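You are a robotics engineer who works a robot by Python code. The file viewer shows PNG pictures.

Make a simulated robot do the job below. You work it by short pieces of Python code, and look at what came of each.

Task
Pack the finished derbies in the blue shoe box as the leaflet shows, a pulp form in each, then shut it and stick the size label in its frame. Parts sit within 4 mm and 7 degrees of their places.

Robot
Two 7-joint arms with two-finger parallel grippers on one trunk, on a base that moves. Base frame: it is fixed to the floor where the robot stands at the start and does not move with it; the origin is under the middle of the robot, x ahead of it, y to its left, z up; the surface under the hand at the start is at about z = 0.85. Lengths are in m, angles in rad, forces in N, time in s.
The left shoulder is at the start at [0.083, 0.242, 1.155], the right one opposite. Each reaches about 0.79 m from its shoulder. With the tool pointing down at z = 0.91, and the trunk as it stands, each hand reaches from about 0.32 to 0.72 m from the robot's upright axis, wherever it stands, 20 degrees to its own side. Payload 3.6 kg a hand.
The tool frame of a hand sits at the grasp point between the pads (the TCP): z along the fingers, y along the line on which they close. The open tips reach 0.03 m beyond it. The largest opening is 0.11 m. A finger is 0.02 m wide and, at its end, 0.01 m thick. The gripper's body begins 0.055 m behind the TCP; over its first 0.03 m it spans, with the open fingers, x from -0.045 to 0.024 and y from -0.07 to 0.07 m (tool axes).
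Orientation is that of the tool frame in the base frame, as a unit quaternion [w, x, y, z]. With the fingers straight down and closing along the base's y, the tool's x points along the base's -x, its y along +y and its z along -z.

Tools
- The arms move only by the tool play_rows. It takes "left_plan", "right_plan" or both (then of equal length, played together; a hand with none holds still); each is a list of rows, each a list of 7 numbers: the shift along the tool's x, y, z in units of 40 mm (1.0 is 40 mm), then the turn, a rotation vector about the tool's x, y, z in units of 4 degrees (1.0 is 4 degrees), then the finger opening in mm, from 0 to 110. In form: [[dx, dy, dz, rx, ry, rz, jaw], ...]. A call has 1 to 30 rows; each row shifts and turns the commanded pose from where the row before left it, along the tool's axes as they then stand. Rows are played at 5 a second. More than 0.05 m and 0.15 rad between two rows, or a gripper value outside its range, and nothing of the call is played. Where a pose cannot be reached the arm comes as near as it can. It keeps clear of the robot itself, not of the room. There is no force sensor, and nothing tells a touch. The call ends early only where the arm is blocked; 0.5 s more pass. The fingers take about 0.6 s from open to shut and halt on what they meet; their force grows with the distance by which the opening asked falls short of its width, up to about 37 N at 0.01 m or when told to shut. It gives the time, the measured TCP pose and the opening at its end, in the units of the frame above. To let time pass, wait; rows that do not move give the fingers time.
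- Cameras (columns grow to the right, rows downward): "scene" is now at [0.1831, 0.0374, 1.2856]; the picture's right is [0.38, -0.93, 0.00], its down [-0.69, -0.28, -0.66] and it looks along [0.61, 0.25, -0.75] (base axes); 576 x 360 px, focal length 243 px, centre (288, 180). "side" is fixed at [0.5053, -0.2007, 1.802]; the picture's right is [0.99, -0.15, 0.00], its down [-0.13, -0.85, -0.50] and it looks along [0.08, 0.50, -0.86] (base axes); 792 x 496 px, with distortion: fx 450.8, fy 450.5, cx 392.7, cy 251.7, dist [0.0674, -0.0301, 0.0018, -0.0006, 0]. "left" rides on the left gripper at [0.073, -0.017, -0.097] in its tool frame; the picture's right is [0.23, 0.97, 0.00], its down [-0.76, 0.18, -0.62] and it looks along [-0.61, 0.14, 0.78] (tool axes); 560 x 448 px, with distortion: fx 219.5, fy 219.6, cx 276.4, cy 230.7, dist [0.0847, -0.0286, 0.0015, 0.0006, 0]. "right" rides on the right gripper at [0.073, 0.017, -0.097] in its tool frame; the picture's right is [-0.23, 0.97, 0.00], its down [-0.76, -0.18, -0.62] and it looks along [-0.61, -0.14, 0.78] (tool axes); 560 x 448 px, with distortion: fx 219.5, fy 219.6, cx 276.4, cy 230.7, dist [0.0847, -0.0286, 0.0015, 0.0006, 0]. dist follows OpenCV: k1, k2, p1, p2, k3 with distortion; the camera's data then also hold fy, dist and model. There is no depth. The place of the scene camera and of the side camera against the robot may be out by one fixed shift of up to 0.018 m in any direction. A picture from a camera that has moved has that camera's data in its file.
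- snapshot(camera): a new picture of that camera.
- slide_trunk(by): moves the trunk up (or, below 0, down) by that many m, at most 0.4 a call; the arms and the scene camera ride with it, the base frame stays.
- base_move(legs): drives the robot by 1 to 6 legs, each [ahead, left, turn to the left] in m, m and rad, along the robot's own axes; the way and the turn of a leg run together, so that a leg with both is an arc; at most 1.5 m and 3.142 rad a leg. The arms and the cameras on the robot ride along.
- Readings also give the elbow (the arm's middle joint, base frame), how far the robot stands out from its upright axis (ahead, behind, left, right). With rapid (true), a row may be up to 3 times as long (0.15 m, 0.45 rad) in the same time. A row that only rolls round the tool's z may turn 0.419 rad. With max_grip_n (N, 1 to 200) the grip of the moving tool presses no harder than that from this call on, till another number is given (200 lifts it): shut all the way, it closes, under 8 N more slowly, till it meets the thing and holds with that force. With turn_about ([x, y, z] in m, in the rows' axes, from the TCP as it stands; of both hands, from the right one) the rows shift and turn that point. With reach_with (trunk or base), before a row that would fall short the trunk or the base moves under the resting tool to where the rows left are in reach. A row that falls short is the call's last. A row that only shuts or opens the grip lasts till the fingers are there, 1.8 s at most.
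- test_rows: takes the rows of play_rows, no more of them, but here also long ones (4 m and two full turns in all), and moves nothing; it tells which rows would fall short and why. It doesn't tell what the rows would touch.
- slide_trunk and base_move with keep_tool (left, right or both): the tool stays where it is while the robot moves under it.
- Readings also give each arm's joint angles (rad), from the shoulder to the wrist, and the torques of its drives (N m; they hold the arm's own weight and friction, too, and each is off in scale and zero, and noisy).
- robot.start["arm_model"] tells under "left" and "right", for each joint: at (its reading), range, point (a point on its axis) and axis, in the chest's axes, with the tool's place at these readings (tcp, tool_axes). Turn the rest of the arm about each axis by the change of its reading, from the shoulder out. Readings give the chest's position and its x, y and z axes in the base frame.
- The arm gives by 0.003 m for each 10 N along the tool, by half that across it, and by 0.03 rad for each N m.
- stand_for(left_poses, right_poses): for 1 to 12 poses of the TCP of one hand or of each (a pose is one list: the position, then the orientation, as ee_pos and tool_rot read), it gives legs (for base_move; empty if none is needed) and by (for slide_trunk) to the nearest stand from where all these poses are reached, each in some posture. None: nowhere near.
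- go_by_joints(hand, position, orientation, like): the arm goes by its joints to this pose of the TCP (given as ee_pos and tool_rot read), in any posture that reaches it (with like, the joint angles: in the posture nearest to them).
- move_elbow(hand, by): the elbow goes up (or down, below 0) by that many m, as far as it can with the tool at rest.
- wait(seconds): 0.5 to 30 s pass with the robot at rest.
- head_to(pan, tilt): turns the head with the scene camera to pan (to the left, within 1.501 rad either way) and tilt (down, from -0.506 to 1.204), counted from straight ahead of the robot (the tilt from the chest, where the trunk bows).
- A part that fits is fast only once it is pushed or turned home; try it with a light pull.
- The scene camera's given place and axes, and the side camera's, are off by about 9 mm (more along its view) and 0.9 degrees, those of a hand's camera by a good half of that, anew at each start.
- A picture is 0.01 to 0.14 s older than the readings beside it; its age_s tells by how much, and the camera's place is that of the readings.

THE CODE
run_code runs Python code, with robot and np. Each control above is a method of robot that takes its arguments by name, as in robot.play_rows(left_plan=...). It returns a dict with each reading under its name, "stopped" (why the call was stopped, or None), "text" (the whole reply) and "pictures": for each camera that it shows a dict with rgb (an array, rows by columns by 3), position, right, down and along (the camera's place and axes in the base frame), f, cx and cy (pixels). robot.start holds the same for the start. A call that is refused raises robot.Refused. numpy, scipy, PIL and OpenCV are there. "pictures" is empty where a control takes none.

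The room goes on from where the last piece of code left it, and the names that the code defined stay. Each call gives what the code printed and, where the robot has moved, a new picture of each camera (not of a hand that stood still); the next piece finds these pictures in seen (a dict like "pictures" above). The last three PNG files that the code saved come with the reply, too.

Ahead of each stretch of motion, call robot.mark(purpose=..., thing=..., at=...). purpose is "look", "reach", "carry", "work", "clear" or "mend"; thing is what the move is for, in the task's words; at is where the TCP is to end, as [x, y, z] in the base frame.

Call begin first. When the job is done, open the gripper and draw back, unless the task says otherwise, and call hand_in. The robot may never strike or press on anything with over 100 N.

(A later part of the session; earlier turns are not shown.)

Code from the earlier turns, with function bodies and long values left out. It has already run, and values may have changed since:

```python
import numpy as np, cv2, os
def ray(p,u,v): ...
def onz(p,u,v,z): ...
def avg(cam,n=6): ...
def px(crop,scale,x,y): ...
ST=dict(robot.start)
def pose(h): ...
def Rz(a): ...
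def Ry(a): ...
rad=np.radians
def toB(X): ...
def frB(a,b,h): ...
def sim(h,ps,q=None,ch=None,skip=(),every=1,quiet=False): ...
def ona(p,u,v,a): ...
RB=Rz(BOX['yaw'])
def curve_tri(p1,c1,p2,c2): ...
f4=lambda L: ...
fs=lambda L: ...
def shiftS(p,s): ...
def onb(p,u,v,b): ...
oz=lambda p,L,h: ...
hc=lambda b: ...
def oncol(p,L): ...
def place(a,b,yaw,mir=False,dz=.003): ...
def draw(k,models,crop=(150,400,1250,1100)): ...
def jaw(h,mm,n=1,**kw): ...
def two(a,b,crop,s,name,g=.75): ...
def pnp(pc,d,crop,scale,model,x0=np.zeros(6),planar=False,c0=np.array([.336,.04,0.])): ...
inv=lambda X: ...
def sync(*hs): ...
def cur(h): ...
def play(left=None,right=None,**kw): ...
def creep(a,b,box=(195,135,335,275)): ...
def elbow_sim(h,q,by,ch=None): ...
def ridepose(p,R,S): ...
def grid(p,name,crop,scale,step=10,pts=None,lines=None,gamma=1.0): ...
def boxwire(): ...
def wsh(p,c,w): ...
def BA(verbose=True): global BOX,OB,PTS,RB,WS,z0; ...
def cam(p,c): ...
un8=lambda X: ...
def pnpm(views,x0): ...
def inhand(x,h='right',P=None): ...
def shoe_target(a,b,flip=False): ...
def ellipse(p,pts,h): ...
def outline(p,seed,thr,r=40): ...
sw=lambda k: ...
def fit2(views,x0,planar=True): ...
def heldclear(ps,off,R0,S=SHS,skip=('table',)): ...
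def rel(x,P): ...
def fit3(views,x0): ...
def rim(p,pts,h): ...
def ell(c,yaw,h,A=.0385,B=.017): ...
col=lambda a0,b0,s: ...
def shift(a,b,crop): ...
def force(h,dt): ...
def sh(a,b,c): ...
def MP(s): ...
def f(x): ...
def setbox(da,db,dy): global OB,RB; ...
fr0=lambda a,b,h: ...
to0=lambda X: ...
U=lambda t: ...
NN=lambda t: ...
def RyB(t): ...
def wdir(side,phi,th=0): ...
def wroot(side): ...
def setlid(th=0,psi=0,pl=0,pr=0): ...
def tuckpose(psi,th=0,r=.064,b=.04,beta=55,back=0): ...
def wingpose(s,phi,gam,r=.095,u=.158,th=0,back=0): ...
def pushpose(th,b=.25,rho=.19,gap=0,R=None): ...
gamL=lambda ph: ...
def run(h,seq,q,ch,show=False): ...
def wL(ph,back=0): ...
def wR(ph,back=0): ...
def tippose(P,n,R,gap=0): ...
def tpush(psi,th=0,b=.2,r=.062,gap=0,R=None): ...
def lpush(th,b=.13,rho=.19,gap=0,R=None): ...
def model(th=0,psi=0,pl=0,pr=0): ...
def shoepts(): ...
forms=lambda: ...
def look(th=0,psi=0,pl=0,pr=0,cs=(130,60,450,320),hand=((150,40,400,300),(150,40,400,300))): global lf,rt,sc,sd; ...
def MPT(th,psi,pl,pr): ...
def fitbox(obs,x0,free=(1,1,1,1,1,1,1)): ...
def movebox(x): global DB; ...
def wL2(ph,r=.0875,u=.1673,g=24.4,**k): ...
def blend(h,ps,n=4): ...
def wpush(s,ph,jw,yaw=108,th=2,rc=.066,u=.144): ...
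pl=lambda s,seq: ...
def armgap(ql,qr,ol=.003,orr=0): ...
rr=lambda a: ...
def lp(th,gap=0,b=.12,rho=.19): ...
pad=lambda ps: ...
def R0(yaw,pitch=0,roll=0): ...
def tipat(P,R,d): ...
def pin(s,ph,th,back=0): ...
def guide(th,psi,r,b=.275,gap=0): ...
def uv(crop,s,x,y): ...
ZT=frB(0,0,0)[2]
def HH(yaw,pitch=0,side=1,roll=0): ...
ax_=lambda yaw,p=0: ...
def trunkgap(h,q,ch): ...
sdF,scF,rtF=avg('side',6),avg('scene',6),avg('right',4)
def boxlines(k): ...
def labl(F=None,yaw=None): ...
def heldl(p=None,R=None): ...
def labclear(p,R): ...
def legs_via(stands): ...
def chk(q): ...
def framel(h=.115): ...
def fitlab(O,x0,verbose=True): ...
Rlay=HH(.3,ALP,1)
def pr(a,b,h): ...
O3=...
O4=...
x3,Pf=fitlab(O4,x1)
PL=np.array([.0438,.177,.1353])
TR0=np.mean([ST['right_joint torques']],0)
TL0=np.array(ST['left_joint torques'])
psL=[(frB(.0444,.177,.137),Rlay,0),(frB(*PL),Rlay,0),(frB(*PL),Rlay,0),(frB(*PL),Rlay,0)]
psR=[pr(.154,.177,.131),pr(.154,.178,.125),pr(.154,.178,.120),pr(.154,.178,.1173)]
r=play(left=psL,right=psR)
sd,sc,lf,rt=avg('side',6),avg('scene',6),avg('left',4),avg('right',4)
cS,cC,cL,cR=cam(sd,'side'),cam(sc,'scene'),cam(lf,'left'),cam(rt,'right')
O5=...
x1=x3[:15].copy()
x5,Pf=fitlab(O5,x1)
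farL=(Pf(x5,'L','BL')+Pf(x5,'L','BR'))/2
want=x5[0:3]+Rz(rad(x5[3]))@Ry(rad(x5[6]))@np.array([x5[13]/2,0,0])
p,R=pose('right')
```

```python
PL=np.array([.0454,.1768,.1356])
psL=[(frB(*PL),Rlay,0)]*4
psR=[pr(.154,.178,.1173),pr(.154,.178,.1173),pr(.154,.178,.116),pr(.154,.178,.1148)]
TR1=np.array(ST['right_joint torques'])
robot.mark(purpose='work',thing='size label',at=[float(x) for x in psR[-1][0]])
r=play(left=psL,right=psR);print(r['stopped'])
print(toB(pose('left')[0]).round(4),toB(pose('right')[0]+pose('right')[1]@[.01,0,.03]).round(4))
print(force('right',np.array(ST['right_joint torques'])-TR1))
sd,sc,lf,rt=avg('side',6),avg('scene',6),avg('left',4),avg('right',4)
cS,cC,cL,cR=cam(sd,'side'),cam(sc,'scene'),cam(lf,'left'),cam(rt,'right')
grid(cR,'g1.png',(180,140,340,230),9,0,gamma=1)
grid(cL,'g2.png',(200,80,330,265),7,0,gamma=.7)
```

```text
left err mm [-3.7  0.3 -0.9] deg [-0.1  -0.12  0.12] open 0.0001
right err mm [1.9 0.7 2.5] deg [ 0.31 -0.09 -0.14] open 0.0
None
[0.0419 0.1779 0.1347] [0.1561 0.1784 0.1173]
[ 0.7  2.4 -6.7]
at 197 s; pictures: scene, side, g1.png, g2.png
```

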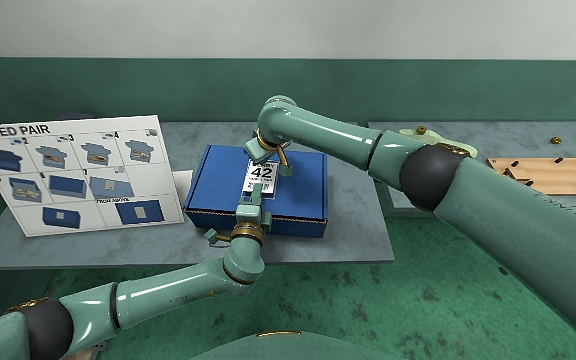

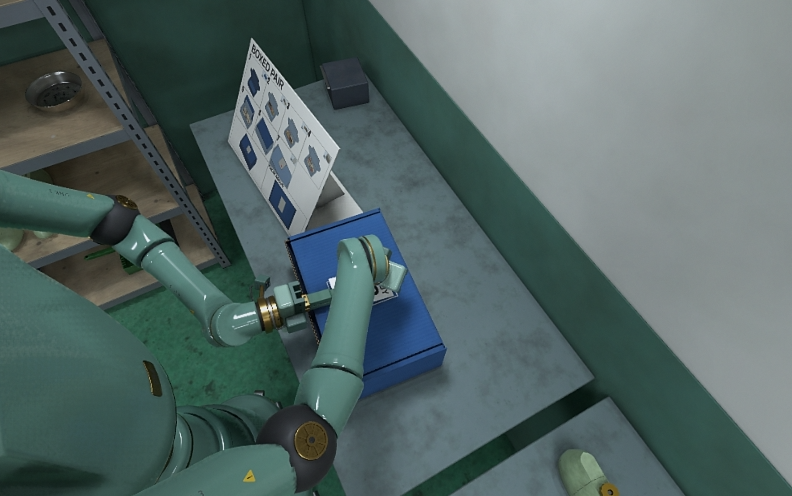

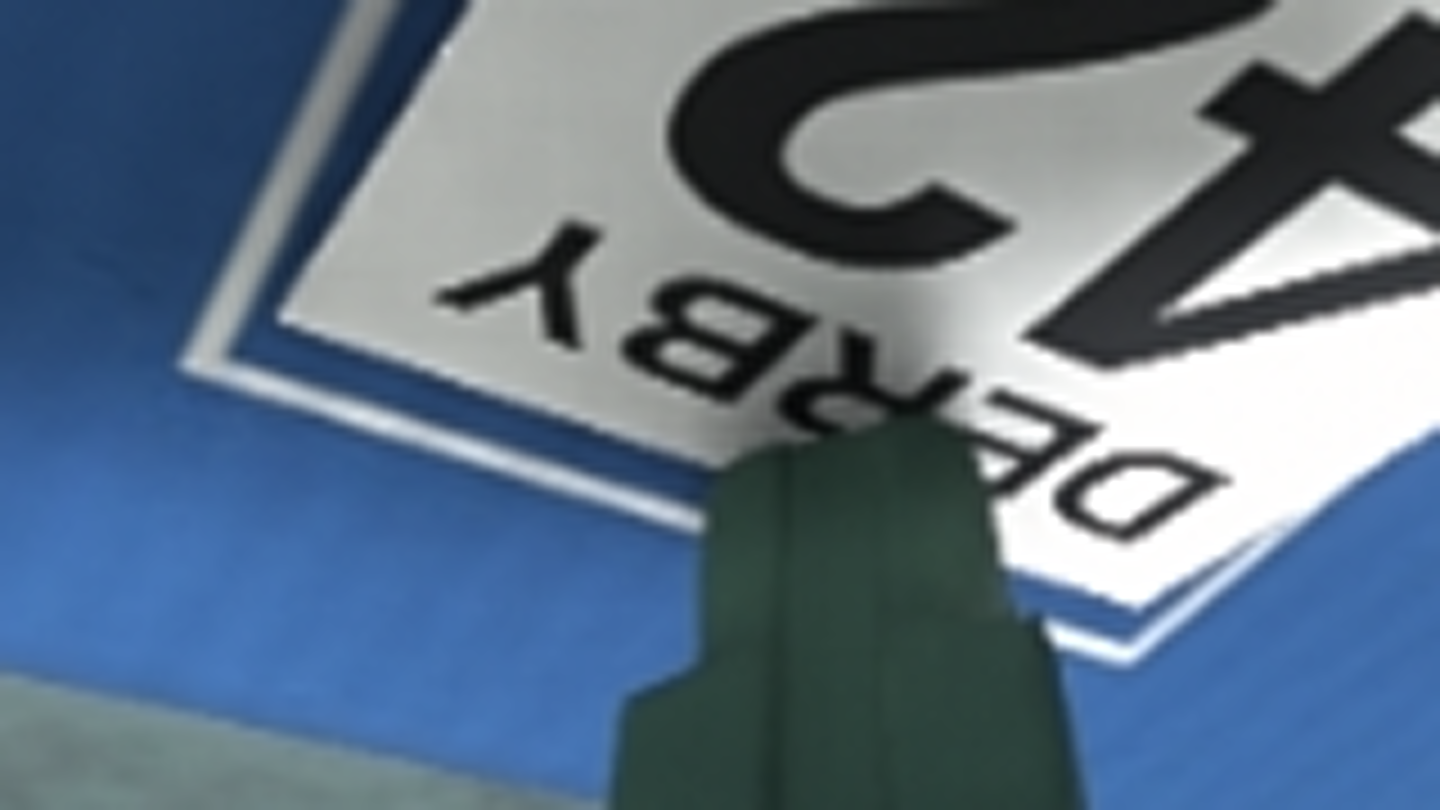

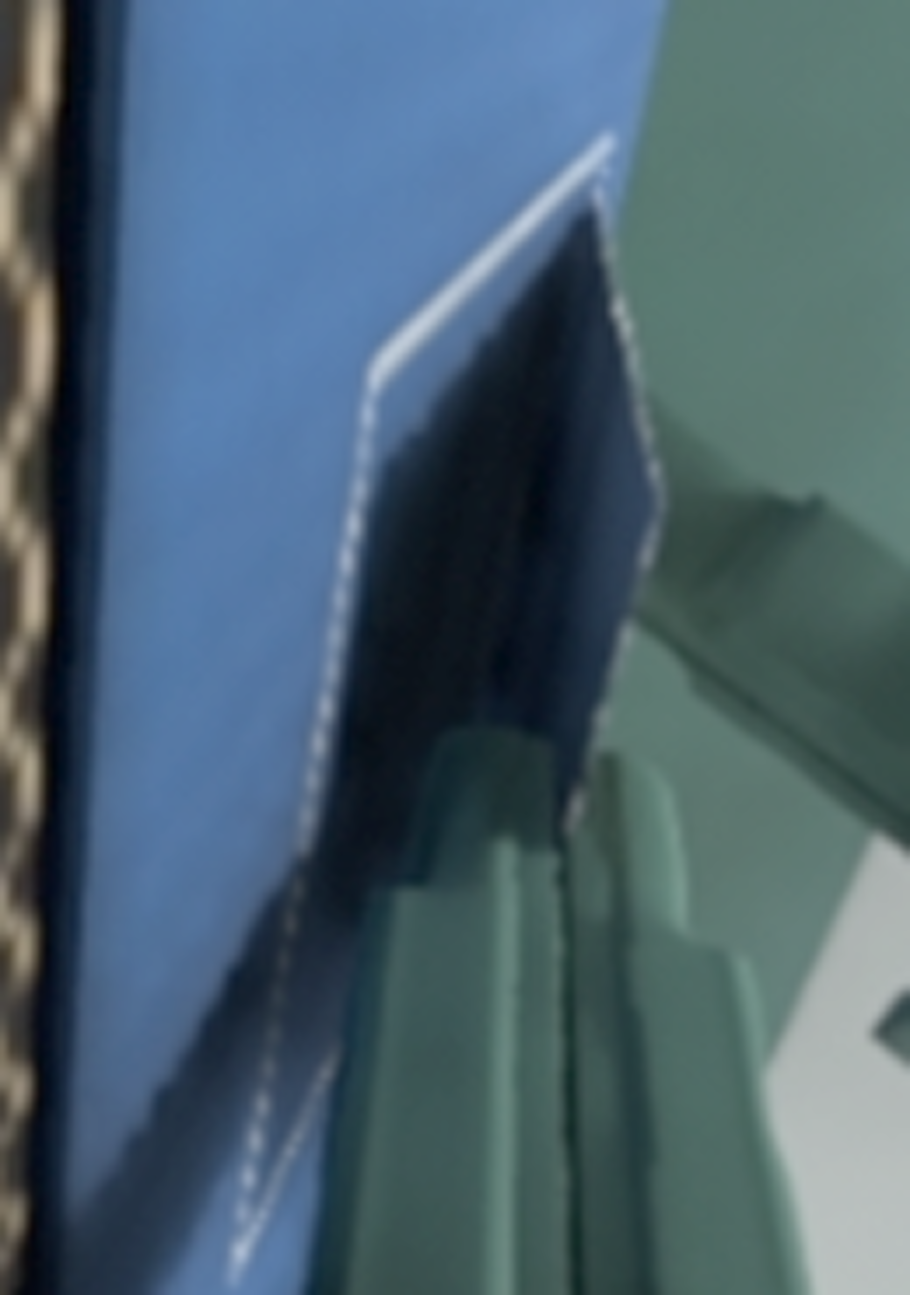

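```python
for hh in(.1135,):
    Q={k:toB(onz(cR,*px((180,140),9,*xy),ZT+hh+(.0003 if k[0]=='L' else 0)))[:2] for k,xy in dict(FBR=(207,360),LBR=(276,320),FBL=(1127,655),LBL=(1140,609)).items()}
    print({k:v.round(4).tolist() for k,v in Q.items()},(Q['FBR']-Q['LBR']).round(4),(Q['FBL']-Q['LBL']).round(4))
# frame and label sizes from the clean side pictures
cF=cam(sdF,'side')
grid(cF,'g1.png',(315,250,410,330),13,0,gamma=1)
grid(cS,'g2.png',(315,250,410,330),13,0,gamma=1)
```

```text
{'FBR': [0.1719, 0.136], 'LBR': [0.1658, 0.1387], 'FBL': [0.1722, 0.2187], 'LBL': [0.1658, 0.2148]} [ 0.0061 -0.0027] [0.0064 0.0039]
at 197 s; pictures: g1.png, g2.png
```

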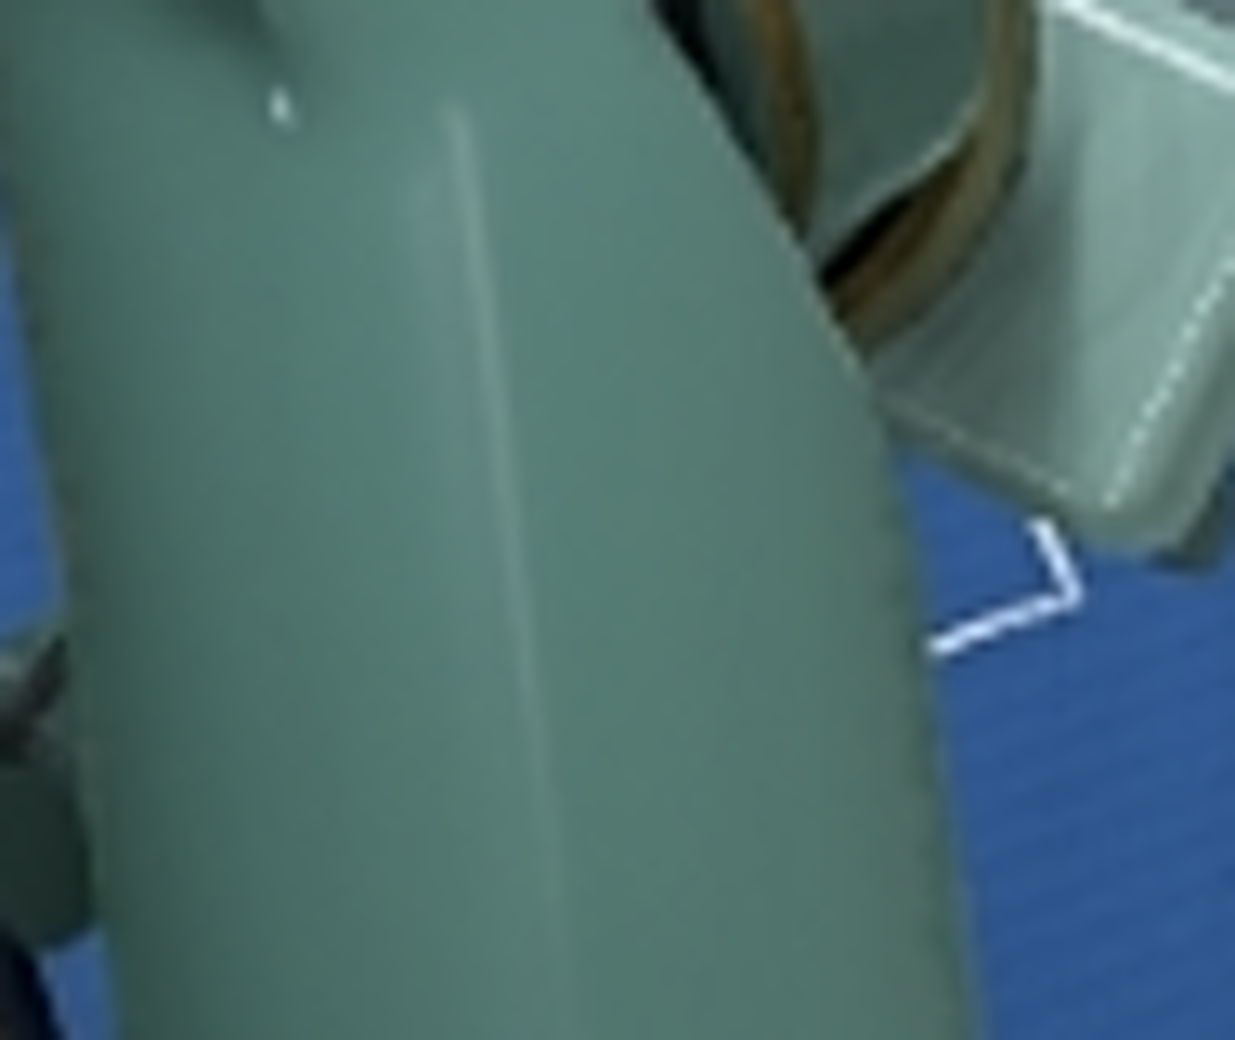

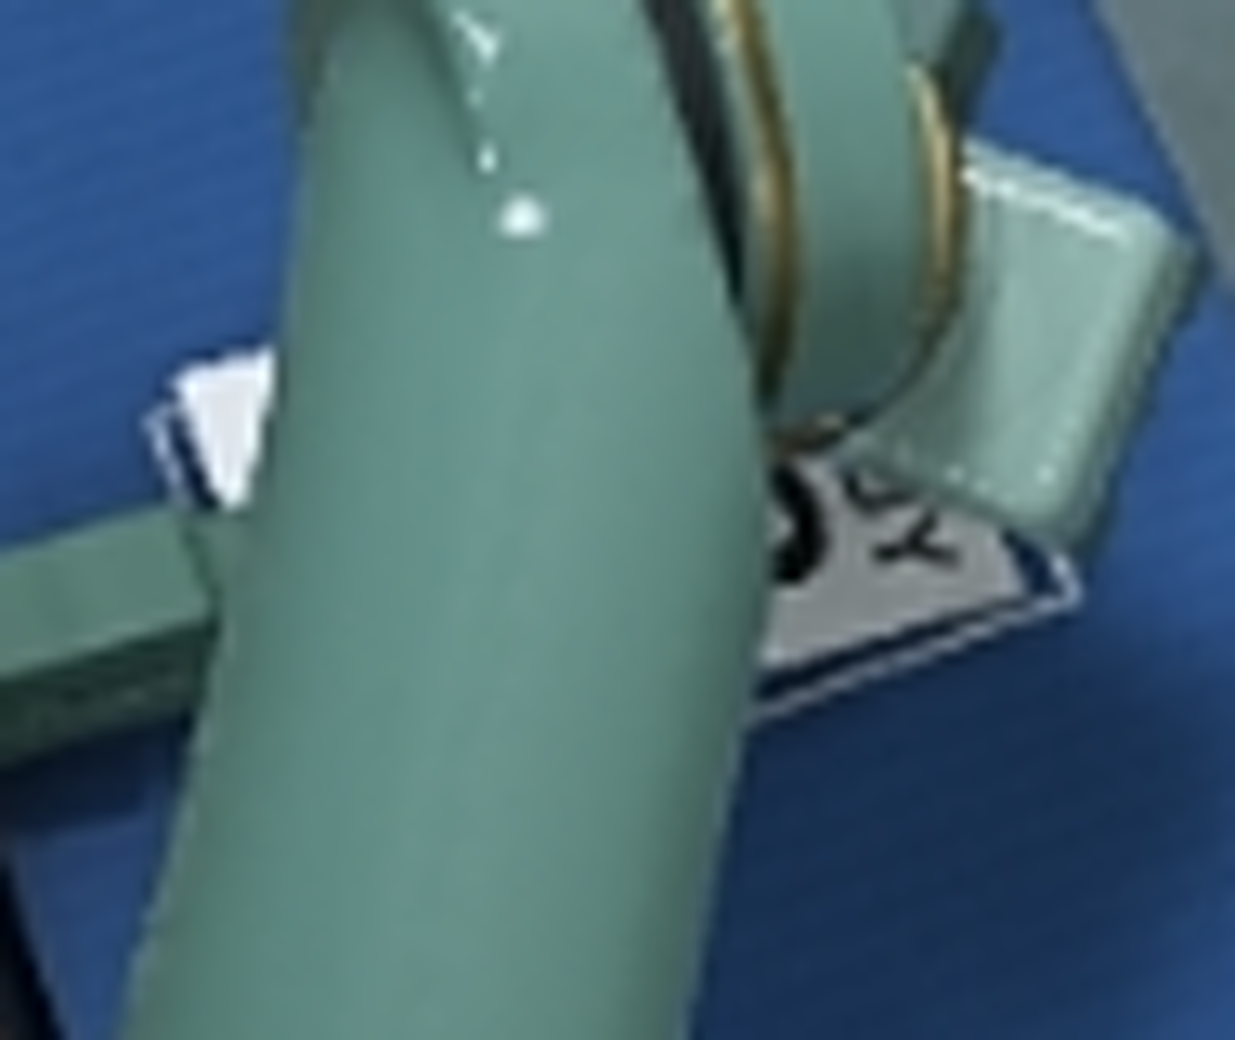

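```python
PL=np.array([.0468,.1772,.1364])
psL=[(frB(.046,.177,.1364),Rlay,0),(frB(*PL),Rlay,0),(frB(*PL),Rlay,0)]
psR=[pr(.154,.178,.1195)]*3
robot.mark(purpose='carry',thing='size label',at=[float(x) for x in frB(*PL)])
r=play(left=psL,right=psR);print(r['stopped'])
print(toB(pose('left')[0]).round(4),toB(pose('right')[0]+pose('right')[1]@[.01,0,.03]).round(4))
sd,sc,lf,rt=avg('side',6),avg('scene',6),avg('left',4),avg('right',4)
cS,cC,cL,cR=cam(sd,'side'),cam(sc,'scene'),cam(lf,'left'),cam(rt,'right')
grid(cR,'g1.png',(180,140,340,230),9,0,gamma=1)
grid(cL,'g2.png',(200,80,330,265),7,0,gamma=.7)
grid(cS,'g3.png',(315,250,410,330),13,0,gamma=1)
```

```text
left err mm [-1.9  0.2  0.9] deg [-0.22 -0.13  0.02] open 0.0001
right err mm [ 1.3 -1.8  0.3] deg [ 0.09  0.04 -0.04] open 0.0
None
[0.045  0.1778 0.1373] [0.1549 0.176  0.1198]
at 198 s; pictures: scene, side, g1.png, g2.png, g3.png
```

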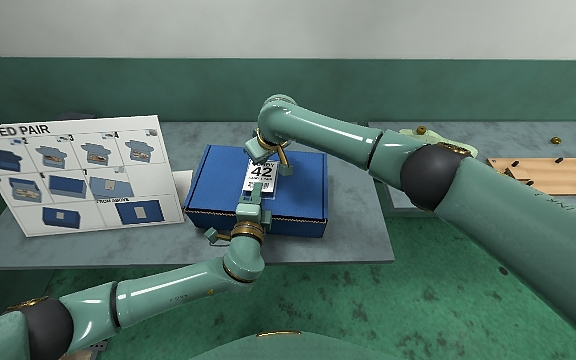

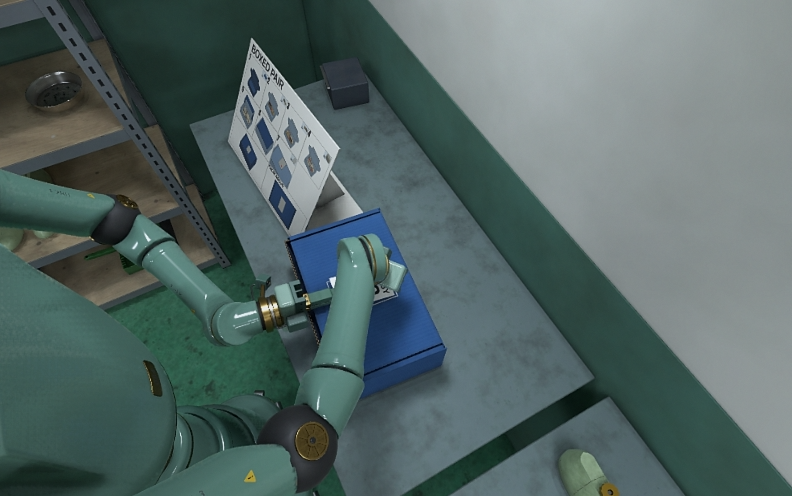

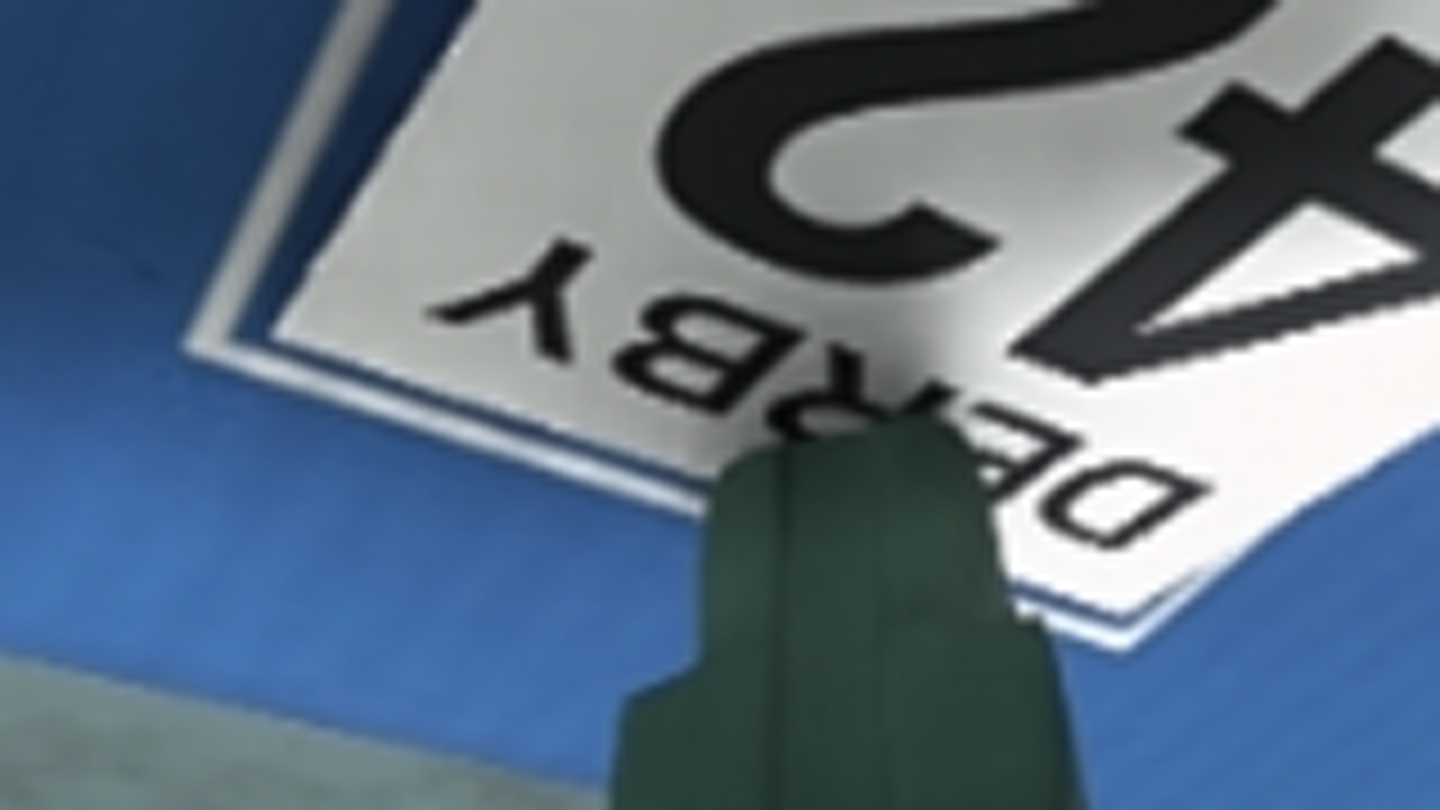

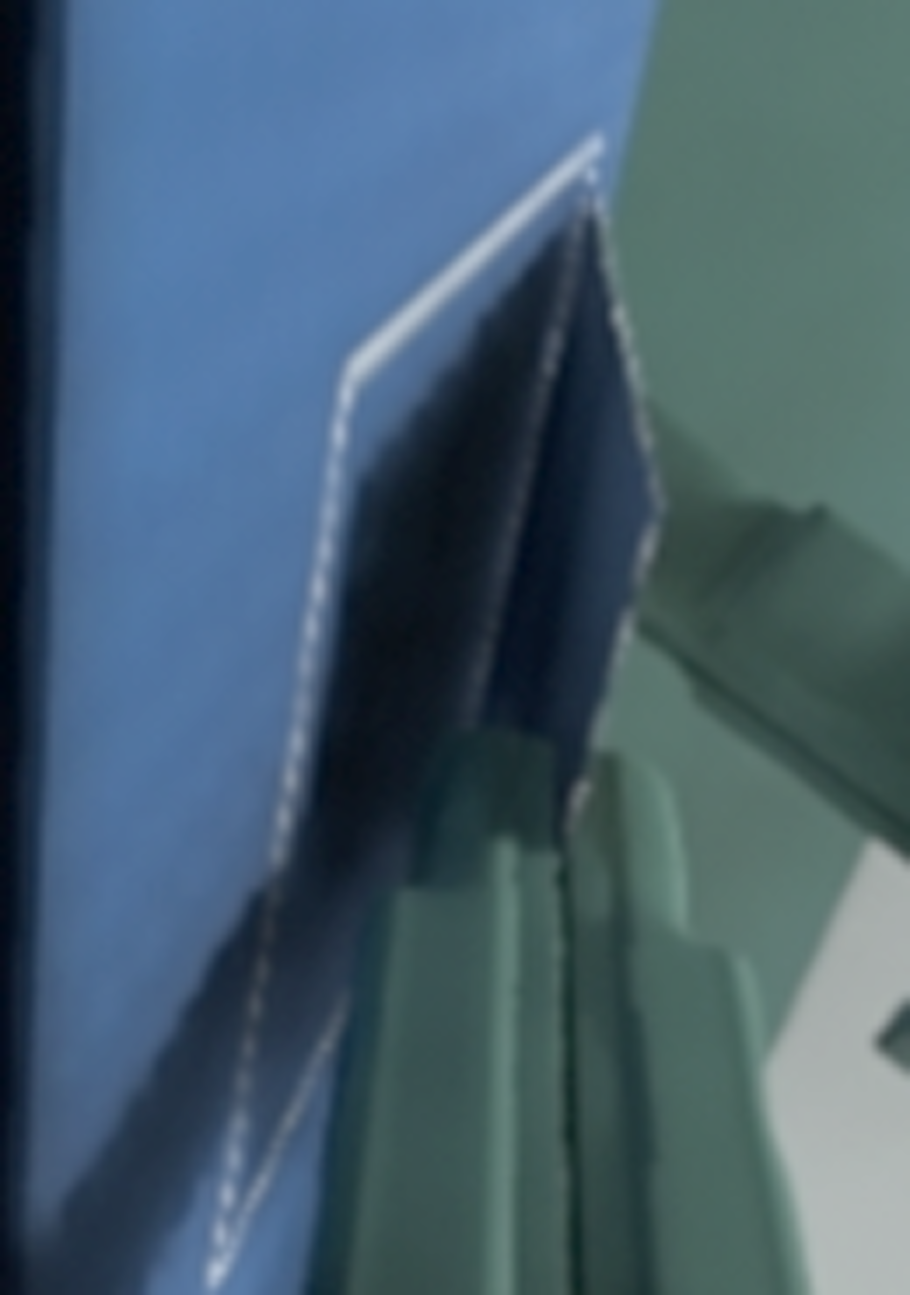

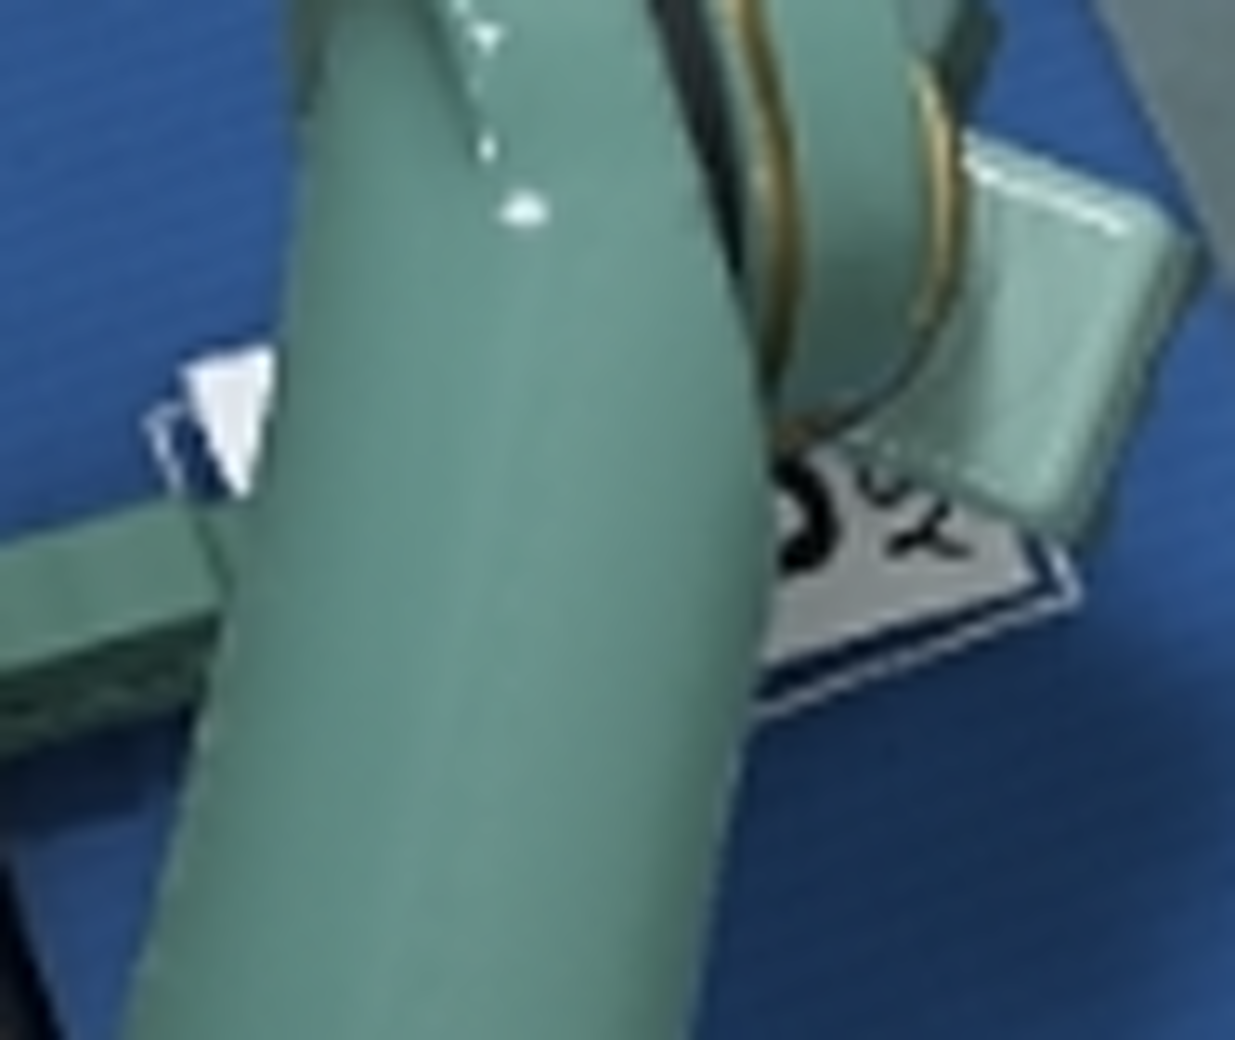

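```python
psR=[pr(.154,.177,.1172),pr(.154,.177,.115),pr(.154,.177,.115),pr(.154,.177,.1146),pr(.154,.177,.1142),pr(.154,.177,.1142)]
psL=[(frB(*PL),Rlay,j) for j in(0,0,0,6,6,6)]
TR1=np.array(ST['right_joint torques'])
robot.mark(purpose='work',thing='size label',at=[float(x) for x in psR[-1][0]])
r=play(left=psL,right=psR);print(r['stopped'])
print(toB(pose('left')[0]).round(4),toB(pose('right')[0]+pose('right')[1]@[.01,0,.03]).round(4))
print(force('right',np.array(ST['right_joint torques'])-TR1))
sd,sc,lf,rt=avg('side',6),avg('scene',6),avg('left',4),avg('right',4)
cS,cC,cL,cR=cam(sd,'side'),cam(sc,'scene'),cam(lf,'left'),cam(rt,'right')
grid(cR,'g1.png',(180,140,340,230),9,0,gamma=1)
grid(cL,'g2.png',(200,80,330,265),7,0,gamma=.7)
grid(cS,'g3.png',(315,250,410,330),13,0,gamma=1)
```

```text
left err mm [-1.9  0.4  0.4] deg [-0.18  0.04  0.06] open 0.0061
right err mm [1.  0.2 3.7] deg [ 0.34  0.05 -0.02] open 0.0
None
[0.0451 0.178  0.1368] [0.155  0.1772 0.1179]
[ 1.1 -0.4 -5.4]
at 199 s; pictures: scene, left, side, g1.png, g2.png, g3.png
```

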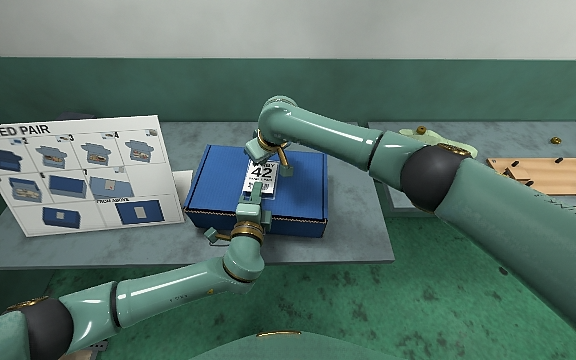

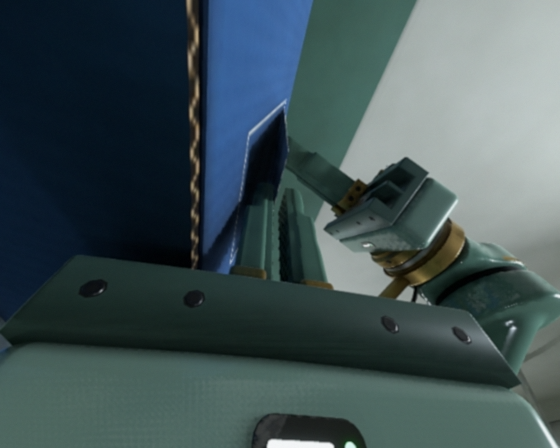

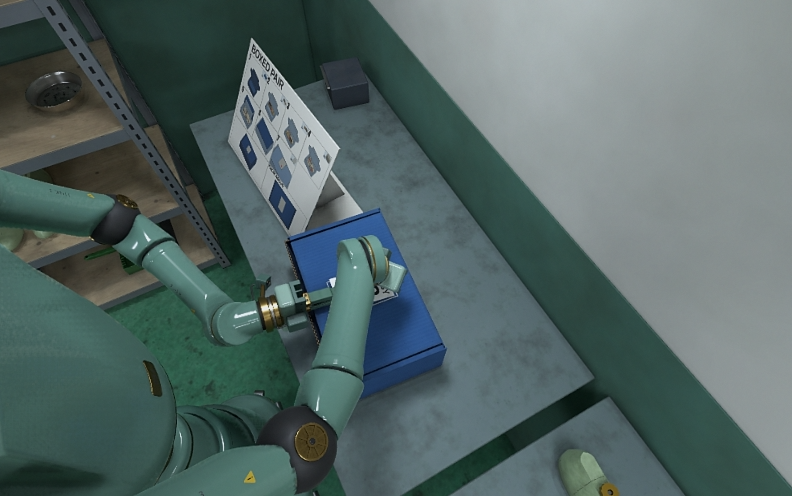

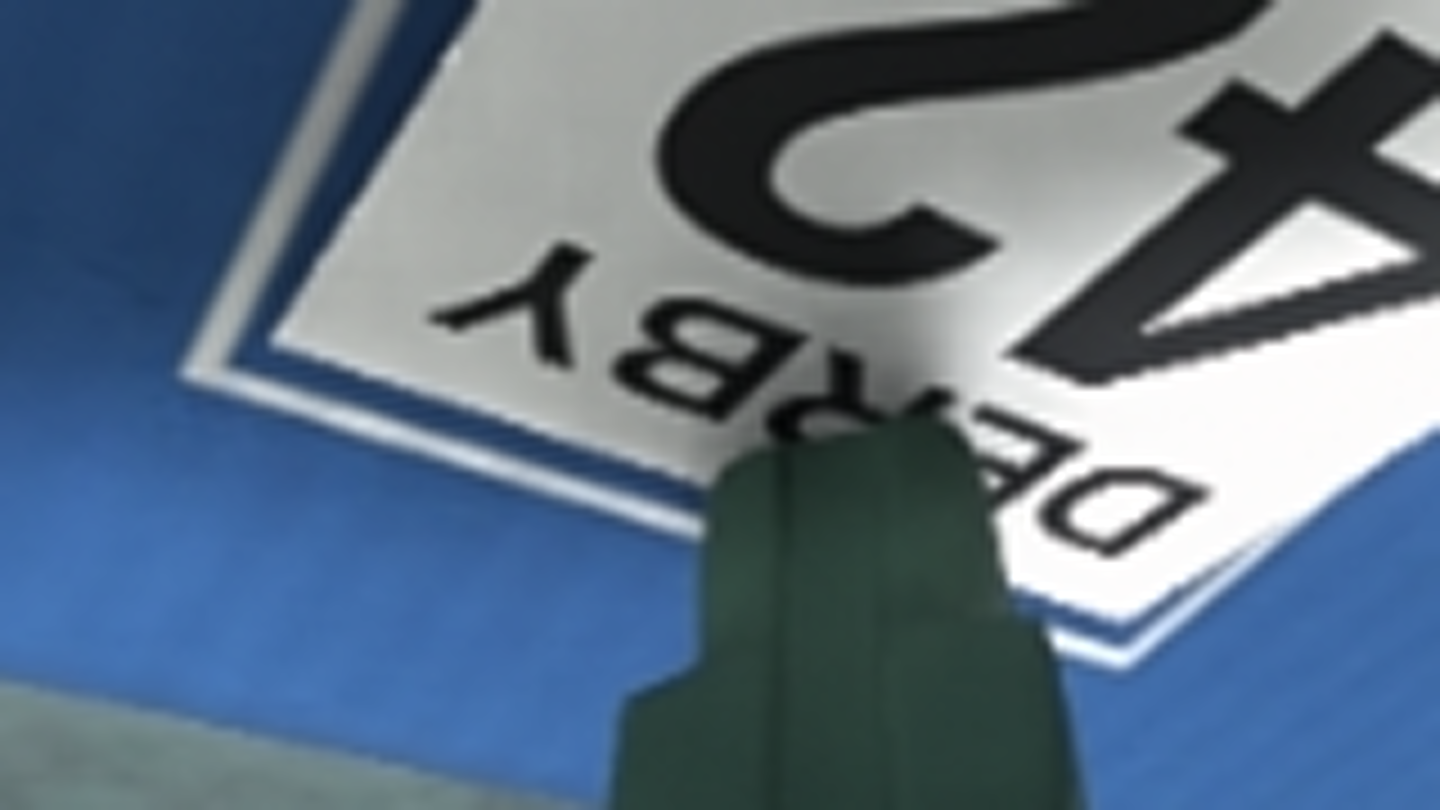

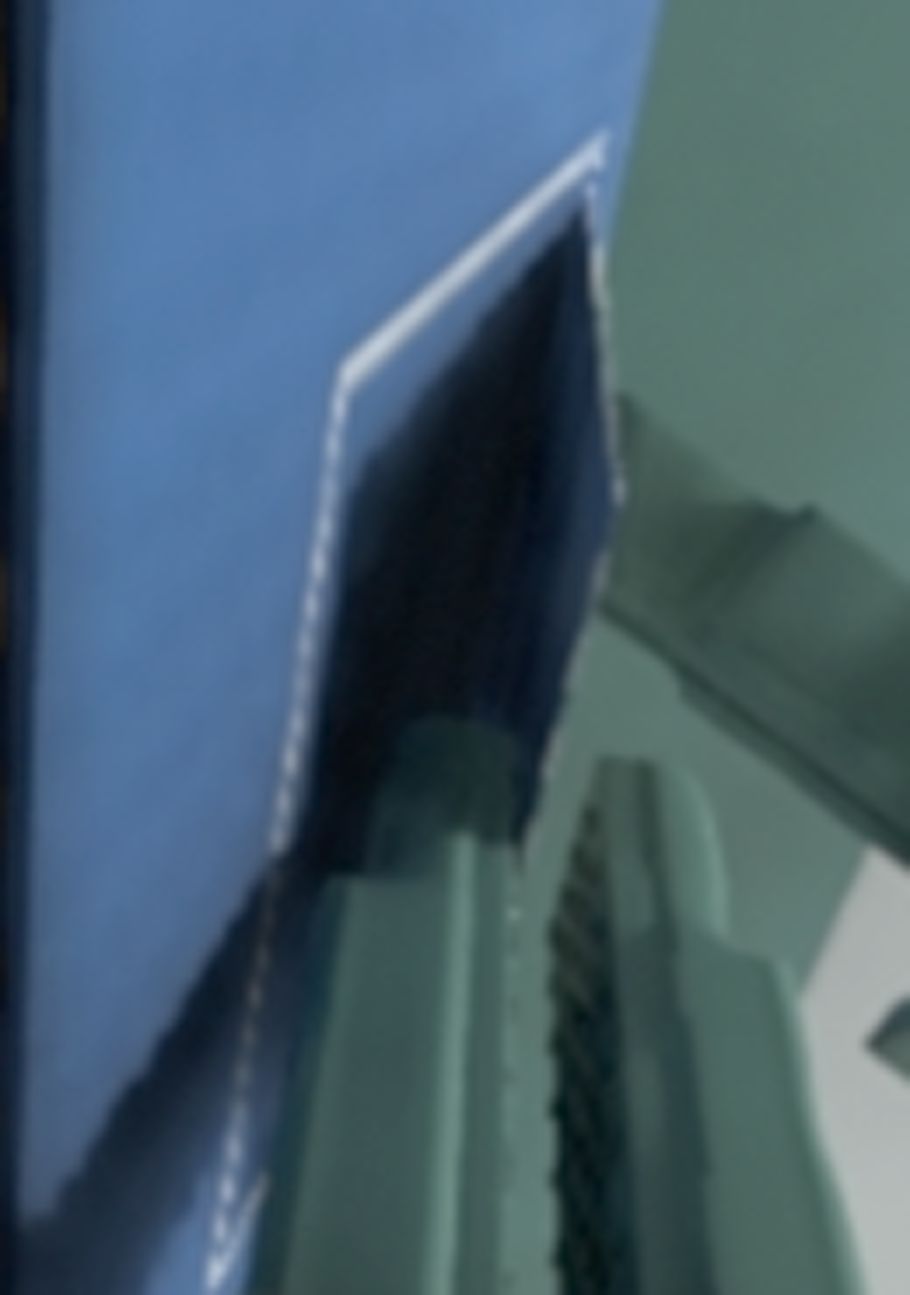

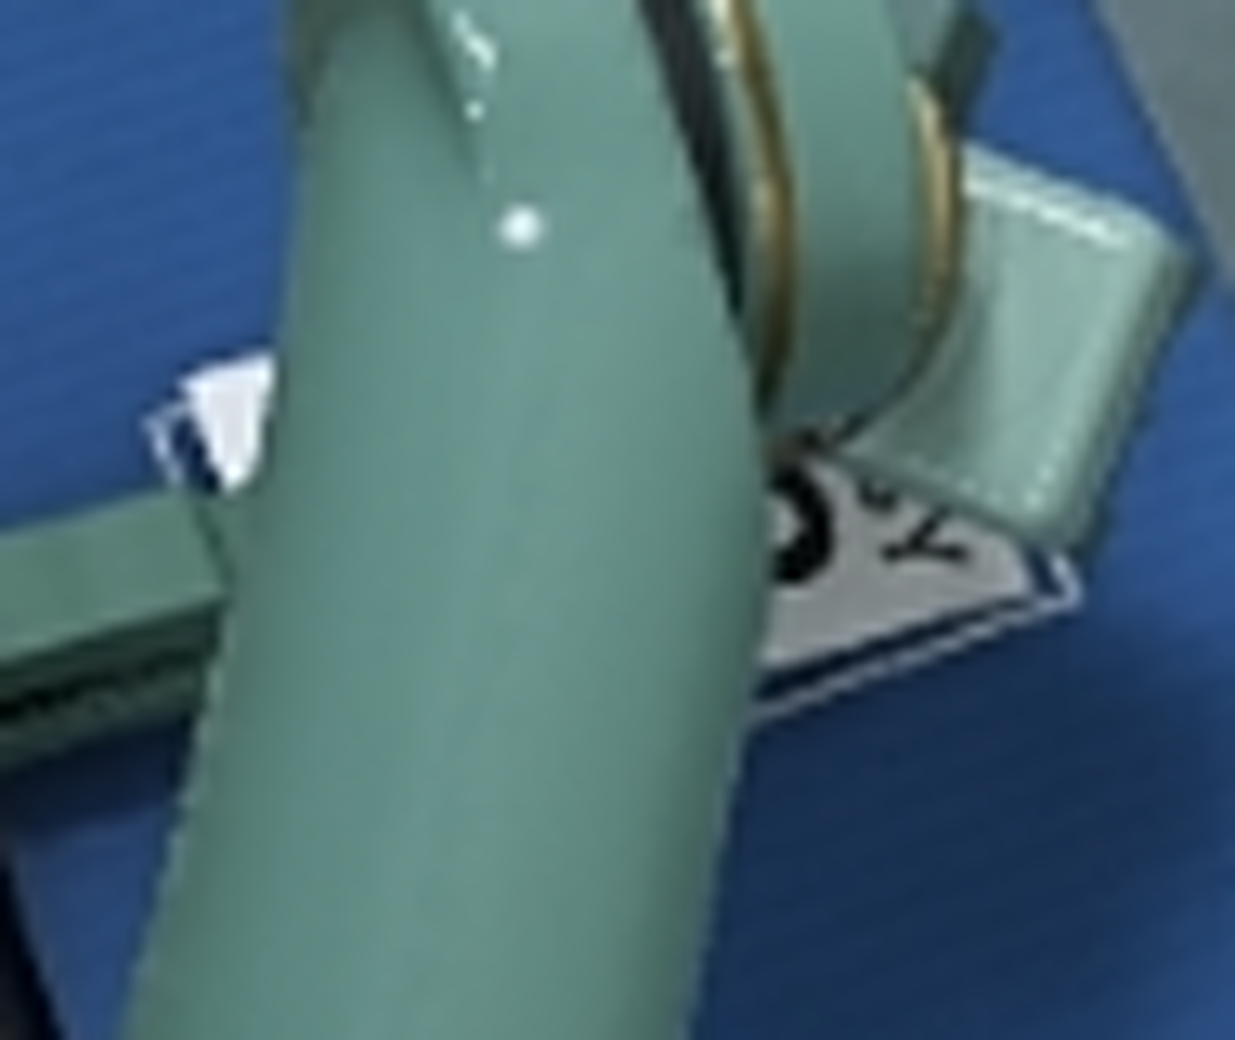

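```python
Q={k:toB(onz(cR,*px((180,140),9,*xy),ZT+.1135+(.0003 if k[0]=='L' else 0)))[:2] for k,xy in dict(FBR=(207,368),LBR=(270,343),FBL=(1124,660),LBL=(1126,624)).items()}
print((Q['FBR']-Q['LBR']).round(4),(Q['FBL']-Q['LBL']).round(4))
ds=[.003,.008,.014,.021,.028,.036,.042]
psL=[(frB(*(PL+[-d,0,0])),Rlay,6) for d in ds]
psR=[pr(.154,.177,h) for h in[.1142,.114,.1137,.1134,.113,.1124,.112]]
robot.mark(purpose='clear',thing='size label',at=[float(x) for x in psL[-1][0]])
r=play(left=psL,right=psR);print(r['stopped'])
print(toB(pose('left')[0]).round(4),toB(pose('right')[0]+pose('right')[1]@[.01,0,.03]).round(4))
print(force('right',np.array(ST['right_joint torques'])-TR1))
sd,sc,lf,rt=avg('side',6),avg('scene',6),avg('left',4),avg('right',4)
cS,cC,cL,cR=cam(sd,'side'),cam(sc,'scene'),cam(lf,'left'),cam(rt,'right')
grid(cR,'g1.png',(170,0,530,240),4,0,gamma=1)
grid(cL,'g2.png',(200,70,330,255),7,0,gamma=.7)
grid(cC,'g3.png',(210,130,320,230),10,0,gamma=1)
```

```text
[ 0.0046 -0.0029] [0.0049 0.0039]
left err mm [-0.8  0.5  0.3] deg [-0.17 -0.07 -0.05] open 0.006
right err mm [ 0.5 -1.4  2.8] deg [ 0.12 -0.06  0.04] open 0.0
None
[0.0041 0.1779 0.1367] [0.1542 0.1756 0.1148]
[ 2.6  1.5 -7.1]
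at 201 s; pictures: scene, left, side, g1.png, g2.png, g3.png
```

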